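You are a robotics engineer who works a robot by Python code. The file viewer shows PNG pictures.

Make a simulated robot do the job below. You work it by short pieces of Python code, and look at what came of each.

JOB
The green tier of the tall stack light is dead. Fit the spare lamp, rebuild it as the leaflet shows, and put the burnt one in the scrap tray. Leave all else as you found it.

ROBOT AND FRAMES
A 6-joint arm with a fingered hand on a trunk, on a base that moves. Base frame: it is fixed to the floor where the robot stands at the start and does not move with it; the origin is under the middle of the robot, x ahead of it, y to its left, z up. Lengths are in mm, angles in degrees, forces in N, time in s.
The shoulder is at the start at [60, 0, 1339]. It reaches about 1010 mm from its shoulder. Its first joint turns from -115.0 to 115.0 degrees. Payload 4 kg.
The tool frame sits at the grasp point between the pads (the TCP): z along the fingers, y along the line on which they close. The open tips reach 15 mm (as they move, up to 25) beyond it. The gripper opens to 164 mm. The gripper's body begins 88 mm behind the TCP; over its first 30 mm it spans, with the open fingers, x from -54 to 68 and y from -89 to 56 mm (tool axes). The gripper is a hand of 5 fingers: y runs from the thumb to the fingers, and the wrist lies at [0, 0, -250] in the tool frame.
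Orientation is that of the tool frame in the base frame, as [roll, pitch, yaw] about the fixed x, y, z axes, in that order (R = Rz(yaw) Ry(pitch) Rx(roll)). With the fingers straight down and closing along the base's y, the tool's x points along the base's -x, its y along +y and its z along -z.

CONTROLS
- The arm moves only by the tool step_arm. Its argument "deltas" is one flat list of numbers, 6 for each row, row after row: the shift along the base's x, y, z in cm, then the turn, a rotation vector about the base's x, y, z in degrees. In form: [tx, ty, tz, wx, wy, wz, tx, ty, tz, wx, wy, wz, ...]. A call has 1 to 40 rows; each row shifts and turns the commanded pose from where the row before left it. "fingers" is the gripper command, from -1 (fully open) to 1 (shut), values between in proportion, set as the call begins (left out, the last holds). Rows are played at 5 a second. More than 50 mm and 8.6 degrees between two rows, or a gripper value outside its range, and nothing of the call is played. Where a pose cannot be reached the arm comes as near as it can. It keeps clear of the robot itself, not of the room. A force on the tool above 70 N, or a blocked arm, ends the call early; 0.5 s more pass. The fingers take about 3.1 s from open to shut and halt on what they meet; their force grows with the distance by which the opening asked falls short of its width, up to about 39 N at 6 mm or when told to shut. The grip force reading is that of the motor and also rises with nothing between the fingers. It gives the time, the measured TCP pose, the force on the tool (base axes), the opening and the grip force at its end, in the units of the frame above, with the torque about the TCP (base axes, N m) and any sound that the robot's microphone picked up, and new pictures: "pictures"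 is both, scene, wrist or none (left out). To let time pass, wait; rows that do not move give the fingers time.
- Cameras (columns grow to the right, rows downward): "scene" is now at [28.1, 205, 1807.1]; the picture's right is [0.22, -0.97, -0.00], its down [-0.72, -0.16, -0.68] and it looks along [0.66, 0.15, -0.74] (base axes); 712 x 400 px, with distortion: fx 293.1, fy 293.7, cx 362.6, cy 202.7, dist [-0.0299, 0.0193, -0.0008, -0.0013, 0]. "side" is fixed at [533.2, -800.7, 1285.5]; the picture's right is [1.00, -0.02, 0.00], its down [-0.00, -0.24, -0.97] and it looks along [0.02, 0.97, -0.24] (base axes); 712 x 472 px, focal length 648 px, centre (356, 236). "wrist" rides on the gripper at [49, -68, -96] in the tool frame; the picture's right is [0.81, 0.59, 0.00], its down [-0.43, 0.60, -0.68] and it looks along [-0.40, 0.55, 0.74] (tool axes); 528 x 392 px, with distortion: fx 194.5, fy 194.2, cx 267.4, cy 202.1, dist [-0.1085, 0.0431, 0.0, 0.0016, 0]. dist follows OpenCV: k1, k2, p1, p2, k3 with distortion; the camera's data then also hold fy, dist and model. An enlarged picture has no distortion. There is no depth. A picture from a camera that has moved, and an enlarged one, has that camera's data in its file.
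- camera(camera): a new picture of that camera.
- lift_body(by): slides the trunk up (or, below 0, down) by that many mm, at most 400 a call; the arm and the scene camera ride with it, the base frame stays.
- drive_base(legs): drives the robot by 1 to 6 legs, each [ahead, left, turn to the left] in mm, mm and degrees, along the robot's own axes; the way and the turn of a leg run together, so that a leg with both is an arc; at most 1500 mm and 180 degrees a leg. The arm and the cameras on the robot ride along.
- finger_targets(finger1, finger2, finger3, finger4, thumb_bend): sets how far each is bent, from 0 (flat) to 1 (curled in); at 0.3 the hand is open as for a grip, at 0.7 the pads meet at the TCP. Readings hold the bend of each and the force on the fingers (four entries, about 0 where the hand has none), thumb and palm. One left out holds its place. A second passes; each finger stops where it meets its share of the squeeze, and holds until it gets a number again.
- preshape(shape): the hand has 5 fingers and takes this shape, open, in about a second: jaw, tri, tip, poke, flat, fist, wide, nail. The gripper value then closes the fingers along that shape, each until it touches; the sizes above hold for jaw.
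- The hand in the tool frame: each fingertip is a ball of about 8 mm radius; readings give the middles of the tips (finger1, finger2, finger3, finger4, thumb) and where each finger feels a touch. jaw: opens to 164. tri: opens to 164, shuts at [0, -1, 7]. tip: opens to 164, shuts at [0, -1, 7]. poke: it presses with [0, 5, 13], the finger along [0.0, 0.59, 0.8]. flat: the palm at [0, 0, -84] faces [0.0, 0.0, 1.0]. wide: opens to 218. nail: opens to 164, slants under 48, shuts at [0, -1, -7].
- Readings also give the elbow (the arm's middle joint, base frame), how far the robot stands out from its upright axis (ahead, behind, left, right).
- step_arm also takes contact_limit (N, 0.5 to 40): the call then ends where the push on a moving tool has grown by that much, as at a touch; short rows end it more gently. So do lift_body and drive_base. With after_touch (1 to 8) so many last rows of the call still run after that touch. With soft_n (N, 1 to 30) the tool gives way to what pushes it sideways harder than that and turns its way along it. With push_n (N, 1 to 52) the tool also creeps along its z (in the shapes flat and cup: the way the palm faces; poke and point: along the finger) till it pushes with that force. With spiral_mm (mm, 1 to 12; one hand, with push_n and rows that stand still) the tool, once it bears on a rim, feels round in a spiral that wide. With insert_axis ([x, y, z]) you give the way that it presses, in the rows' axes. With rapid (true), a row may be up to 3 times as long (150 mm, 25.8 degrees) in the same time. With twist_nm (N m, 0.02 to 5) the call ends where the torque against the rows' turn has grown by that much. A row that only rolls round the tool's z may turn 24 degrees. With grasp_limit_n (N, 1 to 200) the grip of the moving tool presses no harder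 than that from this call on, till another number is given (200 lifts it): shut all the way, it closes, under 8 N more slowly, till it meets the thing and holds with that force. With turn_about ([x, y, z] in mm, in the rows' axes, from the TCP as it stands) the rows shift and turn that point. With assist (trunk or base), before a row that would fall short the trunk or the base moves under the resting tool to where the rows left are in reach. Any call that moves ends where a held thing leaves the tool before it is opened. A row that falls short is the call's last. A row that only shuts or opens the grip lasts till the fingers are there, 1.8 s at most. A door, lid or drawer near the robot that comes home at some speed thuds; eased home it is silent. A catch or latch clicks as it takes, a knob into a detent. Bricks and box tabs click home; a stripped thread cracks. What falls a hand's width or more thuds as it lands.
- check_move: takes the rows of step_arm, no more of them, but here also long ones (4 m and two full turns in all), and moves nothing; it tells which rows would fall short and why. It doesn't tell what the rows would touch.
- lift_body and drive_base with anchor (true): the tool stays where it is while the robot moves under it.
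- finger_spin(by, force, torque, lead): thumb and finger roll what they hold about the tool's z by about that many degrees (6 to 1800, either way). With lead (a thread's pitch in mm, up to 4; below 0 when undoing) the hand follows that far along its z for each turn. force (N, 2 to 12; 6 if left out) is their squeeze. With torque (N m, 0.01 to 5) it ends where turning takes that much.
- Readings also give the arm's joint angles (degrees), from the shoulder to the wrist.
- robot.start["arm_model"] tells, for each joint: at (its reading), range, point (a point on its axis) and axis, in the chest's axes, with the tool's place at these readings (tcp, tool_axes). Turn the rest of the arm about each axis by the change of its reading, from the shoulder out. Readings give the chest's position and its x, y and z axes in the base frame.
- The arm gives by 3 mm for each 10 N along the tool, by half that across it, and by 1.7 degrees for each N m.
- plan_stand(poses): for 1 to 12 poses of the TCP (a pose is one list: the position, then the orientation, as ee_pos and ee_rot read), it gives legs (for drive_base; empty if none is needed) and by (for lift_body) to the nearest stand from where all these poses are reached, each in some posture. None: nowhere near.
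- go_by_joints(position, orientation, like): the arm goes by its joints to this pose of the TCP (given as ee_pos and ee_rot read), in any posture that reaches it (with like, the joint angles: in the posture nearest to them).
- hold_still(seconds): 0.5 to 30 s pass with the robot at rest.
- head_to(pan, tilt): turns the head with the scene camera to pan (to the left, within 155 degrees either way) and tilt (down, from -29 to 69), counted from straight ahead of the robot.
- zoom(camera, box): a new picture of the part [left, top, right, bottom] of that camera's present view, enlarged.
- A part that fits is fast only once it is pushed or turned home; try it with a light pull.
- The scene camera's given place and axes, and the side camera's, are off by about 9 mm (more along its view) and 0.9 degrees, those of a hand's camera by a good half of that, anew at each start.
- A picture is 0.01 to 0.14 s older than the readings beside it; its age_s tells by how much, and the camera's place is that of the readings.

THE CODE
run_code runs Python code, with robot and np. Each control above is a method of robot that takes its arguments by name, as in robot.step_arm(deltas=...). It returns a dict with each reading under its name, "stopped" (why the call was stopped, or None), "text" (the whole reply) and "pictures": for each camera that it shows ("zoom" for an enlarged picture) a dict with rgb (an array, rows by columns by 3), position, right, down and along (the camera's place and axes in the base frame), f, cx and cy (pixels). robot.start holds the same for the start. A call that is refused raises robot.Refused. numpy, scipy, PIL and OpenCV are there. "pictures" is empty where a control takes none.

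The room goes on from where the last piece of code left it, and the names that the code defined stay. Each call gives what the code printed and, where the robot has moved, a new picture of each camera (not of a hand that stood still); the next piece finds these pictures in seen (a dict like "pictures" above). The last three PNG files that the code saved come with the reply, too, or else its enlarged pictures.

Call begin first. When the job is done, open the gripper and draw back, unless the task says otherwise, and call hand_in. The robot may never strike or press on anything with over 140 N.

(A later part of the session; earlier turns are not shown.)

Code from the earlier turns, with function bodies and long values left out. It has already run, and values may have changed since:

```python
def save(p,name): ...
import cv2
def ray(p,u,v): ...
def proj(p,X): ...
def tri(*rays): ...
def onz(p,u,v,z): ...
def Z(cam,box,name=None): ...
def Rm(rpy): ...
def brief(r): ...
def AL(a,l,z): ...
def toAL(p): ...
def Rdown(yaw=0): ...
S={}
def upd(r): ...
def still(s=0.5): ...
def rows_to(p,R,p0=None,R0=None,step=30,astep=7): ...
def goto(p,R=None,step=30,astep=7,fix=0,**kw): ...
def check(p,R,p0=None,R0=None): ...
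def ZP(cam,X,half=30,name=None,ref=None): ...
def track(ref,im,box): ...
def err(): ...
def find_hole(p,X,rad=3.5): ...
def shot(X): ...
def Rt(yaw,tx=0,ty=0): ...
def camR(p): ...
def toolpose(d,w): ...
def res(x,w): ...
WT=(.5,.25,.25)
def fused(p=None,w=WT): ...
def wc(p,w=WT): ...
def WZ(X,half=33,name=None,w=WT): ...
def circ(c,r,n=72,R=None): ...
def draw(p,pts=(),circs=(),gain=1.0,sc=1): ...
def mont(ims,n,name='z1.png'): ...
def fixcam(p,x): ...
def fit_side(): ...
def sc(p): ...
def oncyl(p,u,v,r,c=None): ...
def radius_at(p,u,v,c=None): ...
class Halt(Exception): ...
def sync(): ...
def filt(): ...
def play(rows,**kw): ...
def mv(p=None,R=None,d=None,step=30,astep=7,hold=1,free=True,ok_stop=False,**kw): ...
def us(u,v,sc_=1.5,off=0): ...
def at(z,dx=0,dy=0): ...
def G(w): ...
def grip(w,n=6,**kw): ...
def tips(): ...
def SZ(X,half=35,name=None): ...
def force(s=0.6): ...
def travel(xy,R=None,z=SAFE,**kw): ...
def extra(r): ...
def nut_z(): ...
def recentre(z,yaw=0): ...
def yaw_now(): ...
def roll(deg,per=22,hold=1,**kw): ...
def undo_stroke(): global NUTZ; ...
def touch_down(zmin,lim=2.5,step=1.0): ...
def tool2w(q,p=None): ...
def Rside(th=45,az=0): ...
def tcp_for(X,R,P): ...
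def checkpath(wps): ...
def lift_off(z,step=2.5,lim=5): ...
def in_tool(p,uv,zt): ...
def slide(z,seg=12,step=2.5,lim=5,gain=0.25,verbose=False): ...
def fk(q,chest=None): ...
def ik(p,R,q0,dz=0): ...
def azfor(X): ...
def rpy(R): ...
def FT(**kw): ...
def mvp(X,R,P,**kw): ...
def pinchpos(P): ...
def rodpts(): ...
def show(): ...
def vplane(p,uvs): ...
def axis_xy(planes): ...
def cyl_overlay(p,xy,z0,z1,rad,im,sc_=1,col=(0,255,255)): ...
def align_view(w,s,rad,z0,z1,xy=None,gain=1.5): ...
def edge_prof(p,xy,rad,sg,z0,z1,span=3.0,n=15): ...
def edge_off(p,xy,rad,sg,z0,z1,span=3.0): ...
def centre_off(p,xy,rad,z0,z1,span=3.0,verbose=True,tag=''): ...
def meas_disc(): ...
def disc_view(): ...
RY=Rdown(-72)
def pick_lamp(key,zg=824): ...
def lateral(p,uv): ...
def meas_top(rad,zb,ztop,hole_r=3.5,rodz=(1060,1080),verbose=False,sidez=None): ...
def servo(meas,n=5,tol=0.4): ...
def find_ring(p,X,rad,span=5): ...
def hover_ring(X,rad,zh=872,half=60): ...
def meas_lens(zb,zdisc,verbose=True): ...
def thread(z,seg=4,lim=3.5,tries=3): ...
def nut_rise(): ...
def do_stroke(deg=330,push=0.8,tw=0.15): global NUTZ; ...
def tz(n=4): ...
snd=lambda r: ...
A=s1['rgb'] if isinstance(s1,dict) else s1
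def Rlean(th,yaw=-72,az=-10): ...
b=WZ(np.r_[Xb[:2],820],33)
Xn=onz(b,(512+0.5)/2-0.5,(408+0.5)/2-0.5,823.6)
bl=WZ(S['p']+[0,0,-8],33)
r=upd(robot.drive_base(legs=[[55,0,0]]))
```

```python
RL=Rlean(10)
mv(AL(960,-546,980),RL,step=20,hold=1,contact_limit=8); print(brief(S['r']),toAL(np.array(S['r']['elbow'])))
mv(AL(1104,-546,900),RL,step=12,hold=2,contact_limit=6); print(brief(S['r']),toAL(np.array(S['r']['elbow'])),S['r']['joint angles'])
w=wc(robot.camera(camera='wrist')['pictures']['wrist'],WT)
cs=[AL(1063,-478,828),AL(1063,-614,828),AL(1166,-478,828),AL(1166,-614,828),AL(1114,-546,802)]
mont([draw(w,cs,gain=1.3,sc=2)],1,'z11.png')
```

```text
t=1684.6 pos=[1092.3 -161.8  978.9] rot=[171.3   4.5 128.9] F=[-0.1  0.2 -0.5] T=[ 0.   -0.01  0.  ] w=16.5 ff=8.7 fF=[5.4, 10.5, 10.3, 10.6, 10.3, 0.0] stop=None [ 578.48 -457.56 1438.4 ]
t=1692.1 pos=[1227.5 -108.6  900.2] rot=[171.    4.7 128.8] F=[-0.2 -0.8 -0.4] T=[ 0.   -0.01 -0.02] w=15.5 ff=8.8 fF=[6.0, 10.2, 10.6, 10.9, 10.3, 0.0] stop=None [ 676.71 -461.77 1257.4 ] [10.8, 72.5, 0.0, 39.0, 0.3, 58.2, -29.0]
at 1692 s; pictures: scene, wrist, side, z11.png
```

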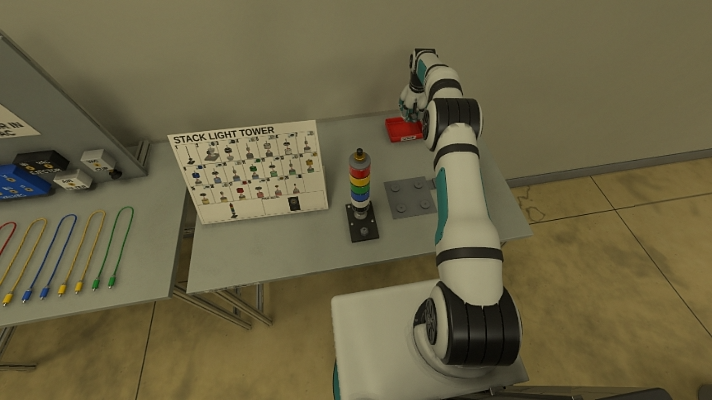

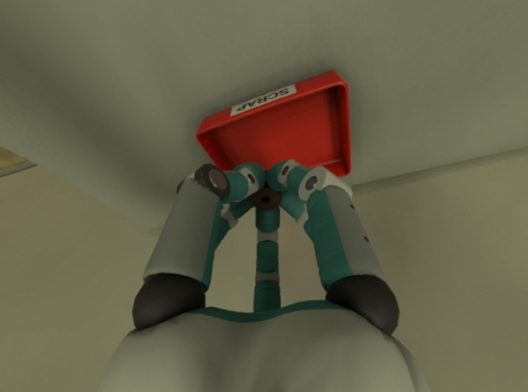

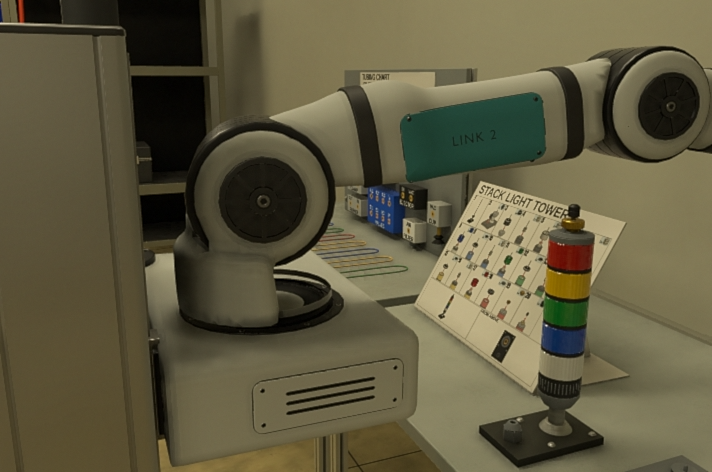

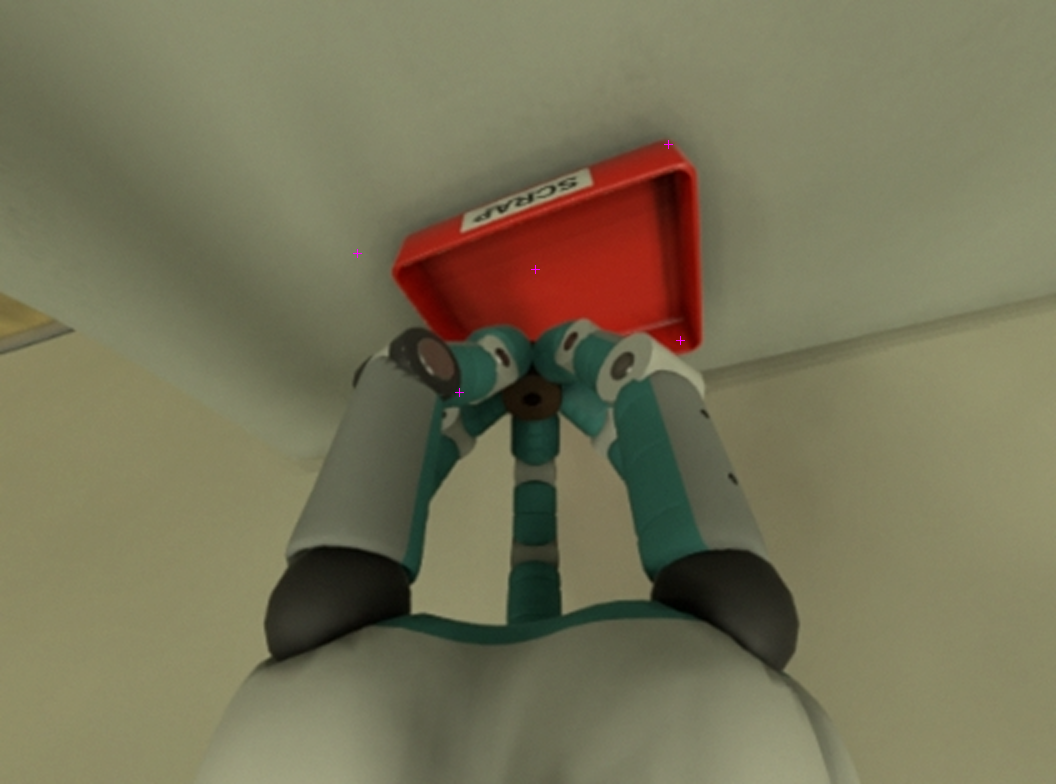

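```python
f2=lambda u,v:((u+0.5)/2-0.5,(v+0.5)/2-0.5)
for uv in [(668,139),(404,239)]: print('bot',toAL(onz(w,*f2(*uv),800)))
for h in [824,828,832]:
    print(h,[np.round(toAL(onz(w,*f2(*uv),h))[:2]) for uv in [(697,163),(389,270),(704,350)]])
for th in [10,12,14]:
    print(th,checkpath([(AL(1118,-530,900),Rlean(th)),(AL(1118,-530,824),Rlean(th))]))
```

```text
bot [1071.64 -471.68  800.  ]
bot [1075.69 -603.99  800.  ]
824 [array([1075., -467.]), array([1078., -608.]), array([1183., -463.])]
828 [array([1073., -468.]), array([1076., -606.]), array([1179., -465.])]
832 [array([1071., -469.]), array([1074., -603.]), array([1174., -466.])]
10 (2, ['every row is in reach'])
12 (2, ['every row is in reach'])
14 (2, ['every row is in reach'])
at 1692 s; pictures: scene, wrist, side
```

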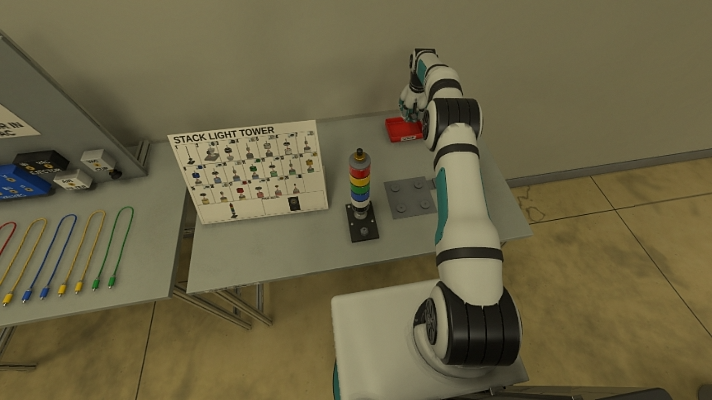

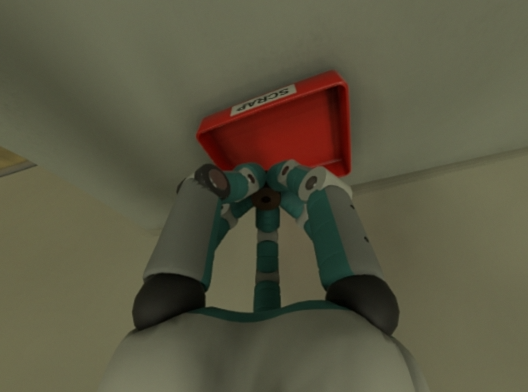

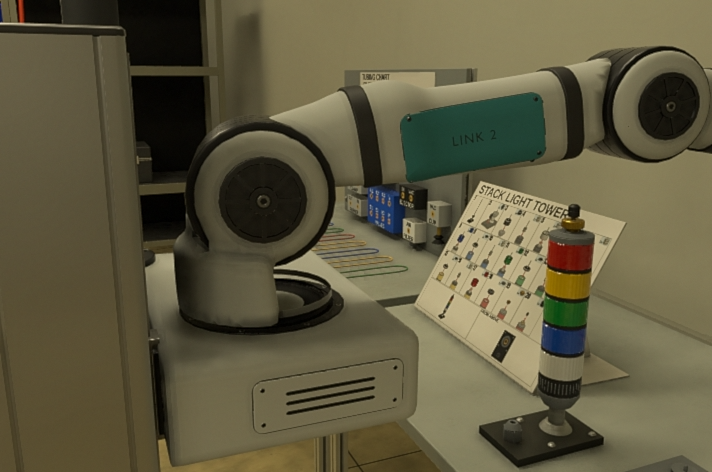

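```python
for th in [10,11,12,13,14]:
    c=checkpath([(AL(1124,-535,895),Rlean(th)),(AL(1124,-535,822),Rlean(th))]); print(th,c, ik(AL(1124,-535,824),Rlean(th),S['r']['joint angles']))
    if 'every' in c[1][0] and th>=12: break
RL=Rlean(th)
mv(AL(1124,-535,895),RL,step=6,hold=1)
mv(AL(1124,-535,860),RL,step=5,hold=2,contact_limit=3); print(brief(S['r']))
r=touch_down(820,lim=2.5,step=1.2); print(force(), toAL(S['p']), toAL(np.array(S['r']['elbow'])))
```

```text
10 (2, ['would fall short: row 2 (row 2: the arm is stretched; short by 38.0 mm and 0.0 degrees; the last pose is in reach with the trunk moved by -50.0 mm; with assist the robot looks for a place from which the rows are in reach)']) (array([  9.6,  92.7,   0. ,  11.8,  -0. ,  64.7, -27.7]), 2.64)
11 (2, ['would fall short: row 2 (row 2: the arm is stretched; short by 13.0 mm and 0.0 degrees; the last pose is in reach with the trunk moved by -50.0 mm; with assist the robot looks for a place from which the rows are in reach)']) (array([  9.6,  92.7,   0. ,  11.8,  -0. ,  64.3, -27.7]), 0.21)
12 (2, ['every row is in reach']) (array([  9.6,  86.8,   0. ,  23.2,  -0. ,  58. , -27.7]), 0.0)
t=1695.9 pos=[1242.8  -92.8  859.3] rot=[169.5   5.6 128.7] F=[-0.1 -0.7 -0.6] T=[-0.03  0.    0.02] w=15.7 ff=9.1 fF=[5.8, 10.7, 10.5, 11.0, 10.5, 0.1] stop=None
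  >> ["stopped in row 28: the force on the tool changed by as much as was asked; the commanded pose now lies on the row's line, as far along as the tool got"]
touch: t=1701.9 pos=[1244.1  -92.8  829.3] rot=[169.5   5.6 128.7] F=[0.2 0.3 1.6] T=[-0.01  0.02 -0.01] w=16.3 ff=9.1 fF=[5.8, 10.7, 10.5, 11.0, 10.4, 0.0] stop=stopped in row 28: the force on the tool changed by as much as was asked; t
[0.19 0.44 1.19] [1125.4  -536.91  829.  ] [ 684.74 -460.7  1174.7 ]
at 1702 s; pictures: scene, wrist, side
```

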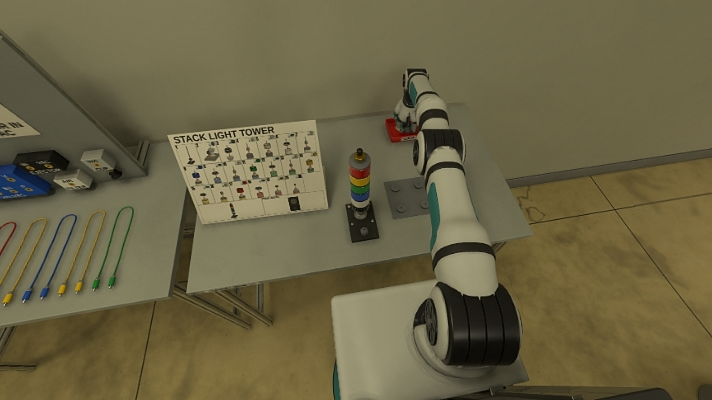

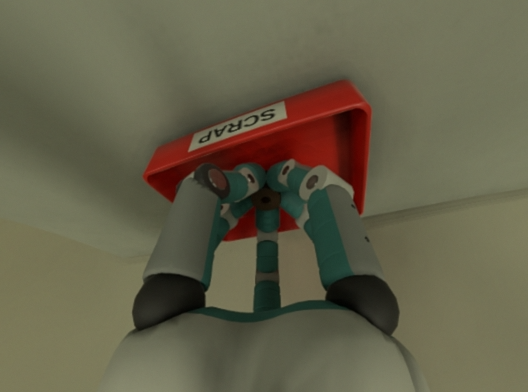

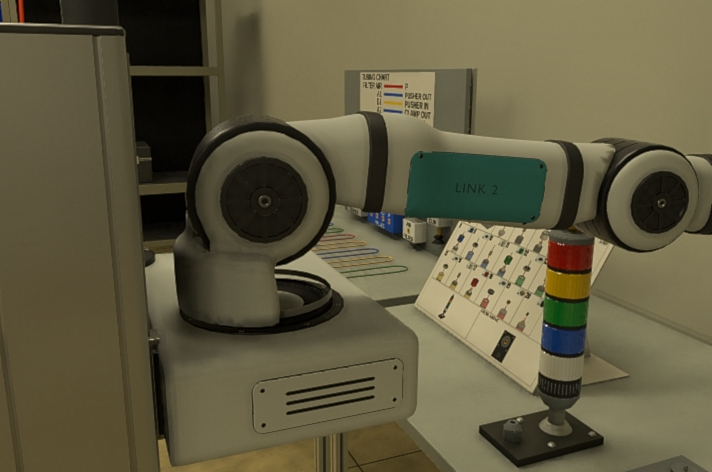

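```python
r=grip(24,4); print(brief(r))
r=grip(33,4); print(brief(r),snd(r))
mv(d=[0,0,35],step=3,hold=0,free=False,contact_limit=4); print(brief(S['r']),snd(S['r']))
mv(d=[0,0,40],step=6,hold=2,free=False); print(brief(S['r']))
grip(70,4)
bt=WZ(AL(1125,-535,815),90); mont([draw(bt,gain=1.3,sc=2)],1,'z12.png')
```

```text
t=1704.9 pos=[1241.   -93.4  831.3] rot=[169.3   5.7 128.6] F=[0.7 0.5 0.1] T=[ 0.   -0.02  0.  ] w=24.0 ff=0.0 fF=[0.1, 0.1, 0.1, 0.0, 0.0, 0.0] stop=None
t=1706.1 pos=[1241.5  -94.   830. ] rot=[169.4   5.7 128.7] F=[-0.7  0.   0.2] T=[ 0.01 -0.01 -0.01] w=32.7 ff=0.0 fF=[0.0, 0.1, 0.0, 0.0, 0.0, 0.0] stop=None []
t=1708.9 pos=[1241.5  -94.9  864.8] rot=[169.4   5.7 128.7] F=[-0.7 -0.1  0.2] T=[0.02 0.02 0.03] w=32.7 ff=0.0 fF=[0.0, 0.0, 0.0, 0.0, 0.0, 0.1] stop=None []
t=1710.8 pos=[1241.6  -94.2  905.5] rot=[169.4   5.7 128.7] F=[-0.5  0.1  0. ] T=[ 0.   -0.05 -0.03] w=32.7 ff=0.0 fF=[0.0, 0.0, 0.0, 0.0, 0.0, 0.0] stop=None
at 1713 s; pictures: scene, wrist, side, z12.png
```

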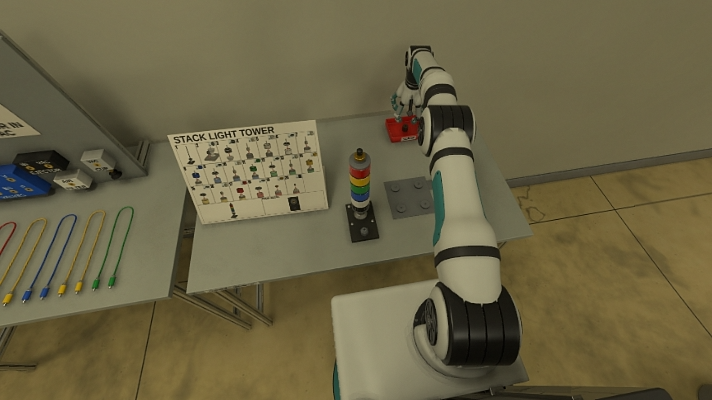

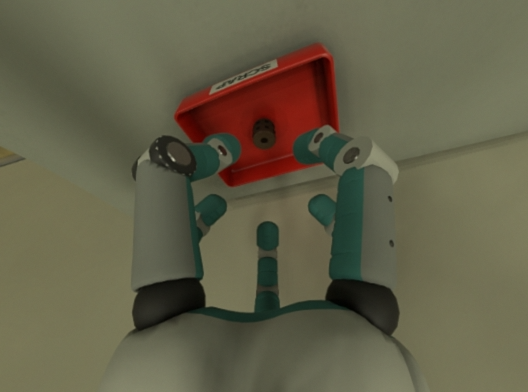

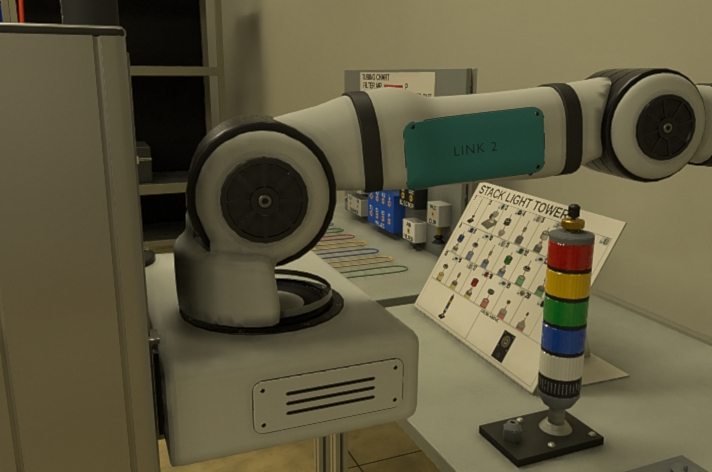

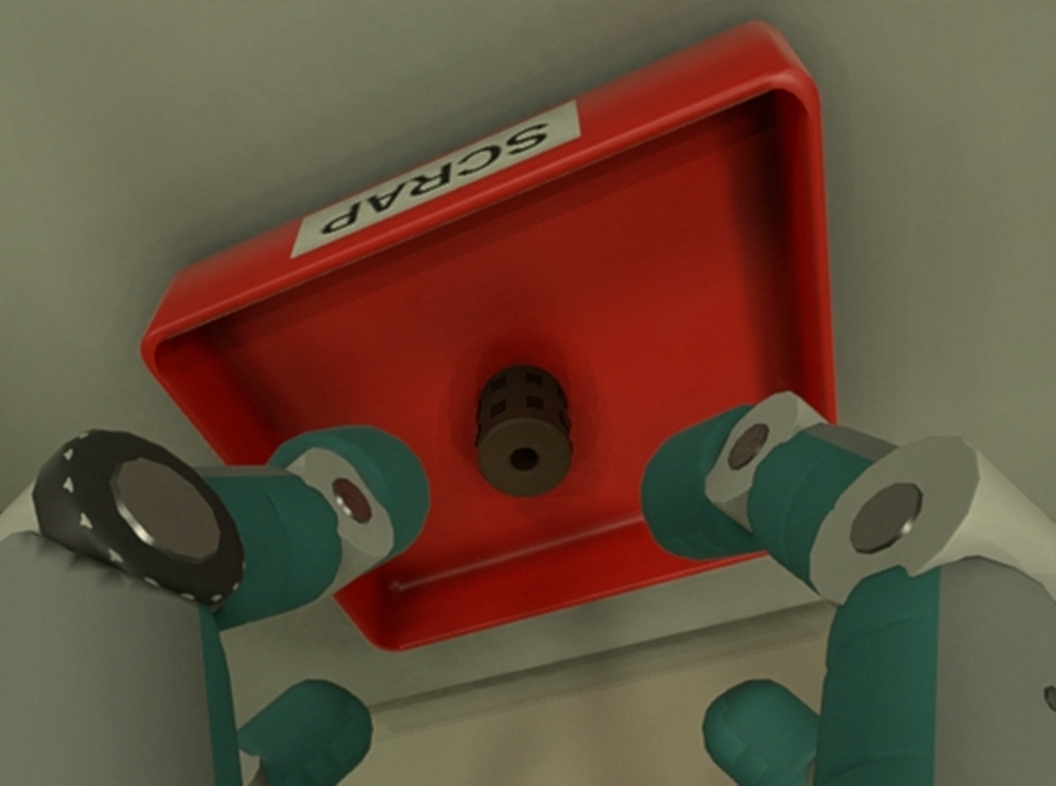

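```python
mv(AL(980,-560,1000),RL,step=15,hold=0,free=False)
mv(AL(830,-580,1080),RY,step=20,hold=1)
r=upd(robot.lift_body(by=150)); sync()
r=upd(robot.drive_base(legs=[[-200,0,0]])); sync(); print(brief(r),r['robot x, y, heading'])
r=play([[0]*6]*10,fingers=-1); print(brief(r))
still(3)
cur=Z('side',[525,200,625,275]); print(track(A,cur['rgb'],(305,18,397,115)), track(A,cur['rgb'],(265,110,425,205)))
now=robot.camera(camera='side')['pictures']['side']['rgb']; st=robot.start['pictures']['side']['rgb']
crop=lambda im:cv2.resize(im[160:472,300:712],None,fx=2.2,fy=2.2,interpolation=cv2.INTER_CUBIC)
mont([crop(st),crop(now)],2,'z13.png')
sc_=robot.camera(camera='scene')['pictures']['scene']
u,v=proj(sc_,AL(900,-300,850)); 
fin=Z('scene',[u-160,v-90,u+160,v+90],'z14.png')
save(robot.start['pictures']['scene'],'z15.png')
```

```text
t=1722.8 pos=[ 798.5 -311.9 1230.4] rot=[179.7   0.  129.2] F=[0.5 0.8 1.4] T=[ 0.02 -0.03 -0.03] w=70.0 ff=0.1 fF=[0.0, 0.0, 0.0, 0.0, 0.0, 0.1] stop=None [215.6, -345.8, 21.1]
t=1726.7 pos=[ 799.8 -311.  1229.8] rot=[179.7   0.  129.2] F=[-0.4 -0.4 -0.5] T=[ 0.04 -0.03  0.  ] w=163.7 ff=0.0 fF=[0.0, 0.1, 0.0, 0.0, 0.0, 0.0] stop=None
(array([-0.01,  0.01], dtype=float32), 0.9970631003379822) (array([-0.19,  0.38], dtype=float32), 0.9850178360939026)
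at 1730 s; pictures: scene, wrist, side, z13.png, z14.png, z15.png
```

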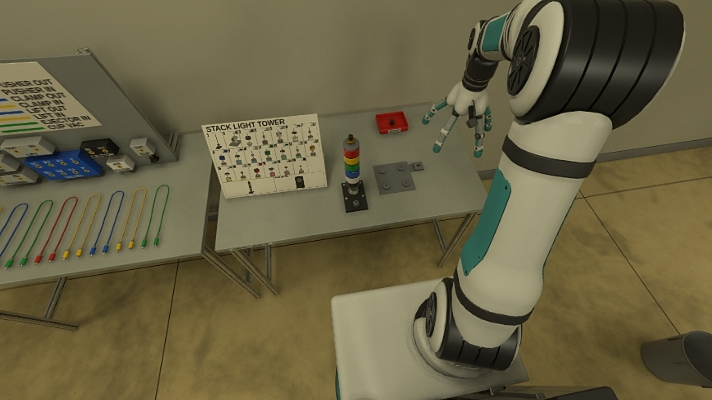

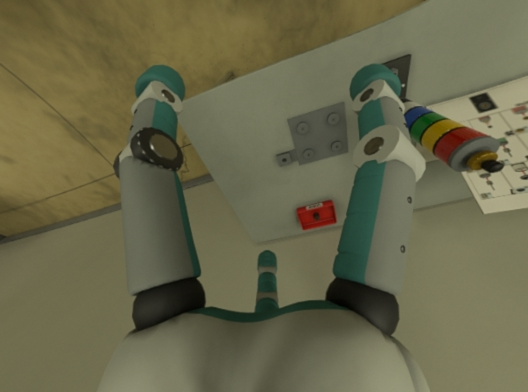

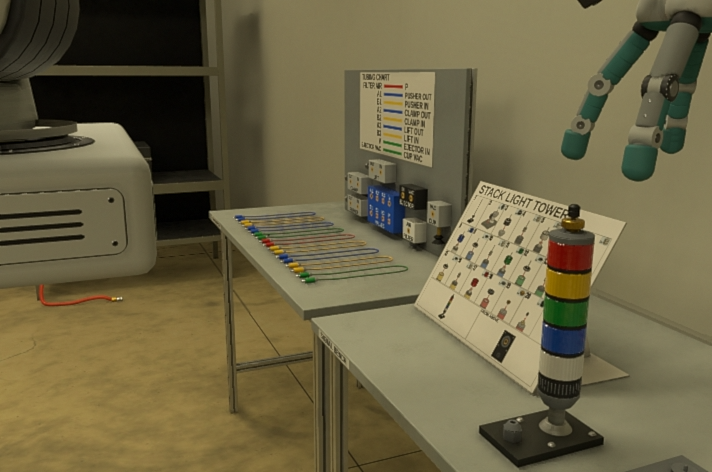

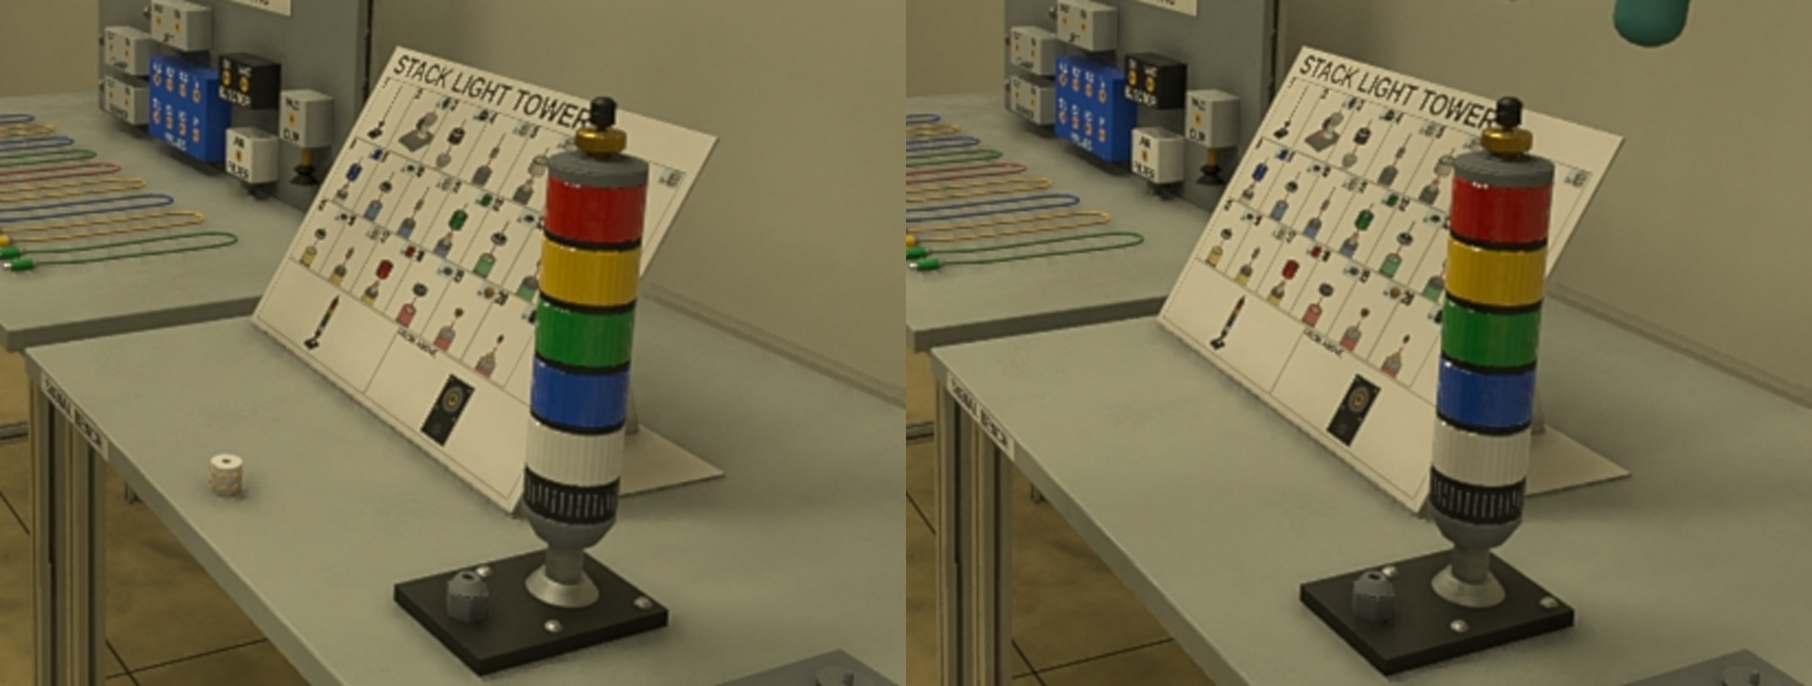

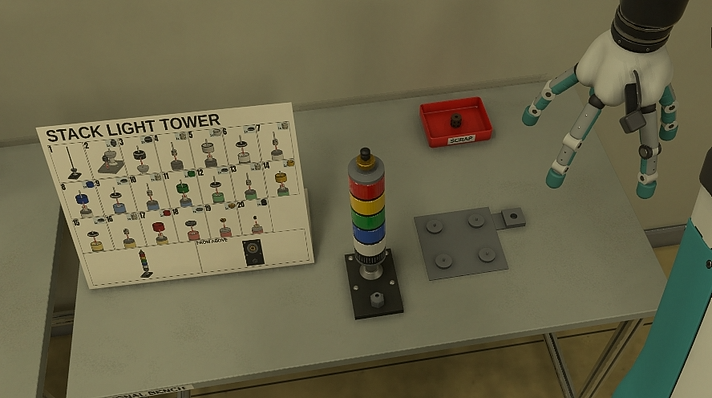

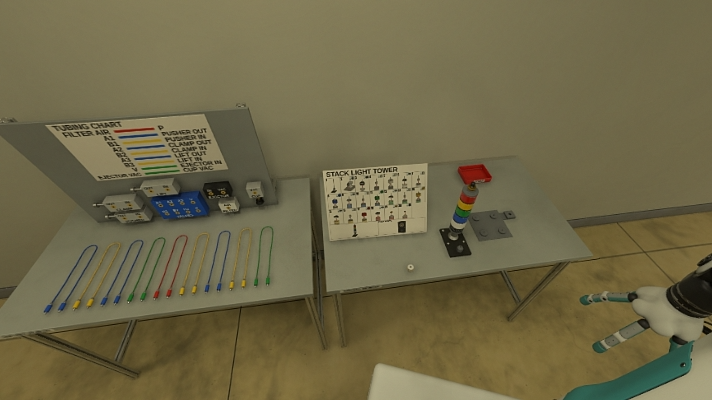

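Request:
hand_in()

```text
Handed in.
```

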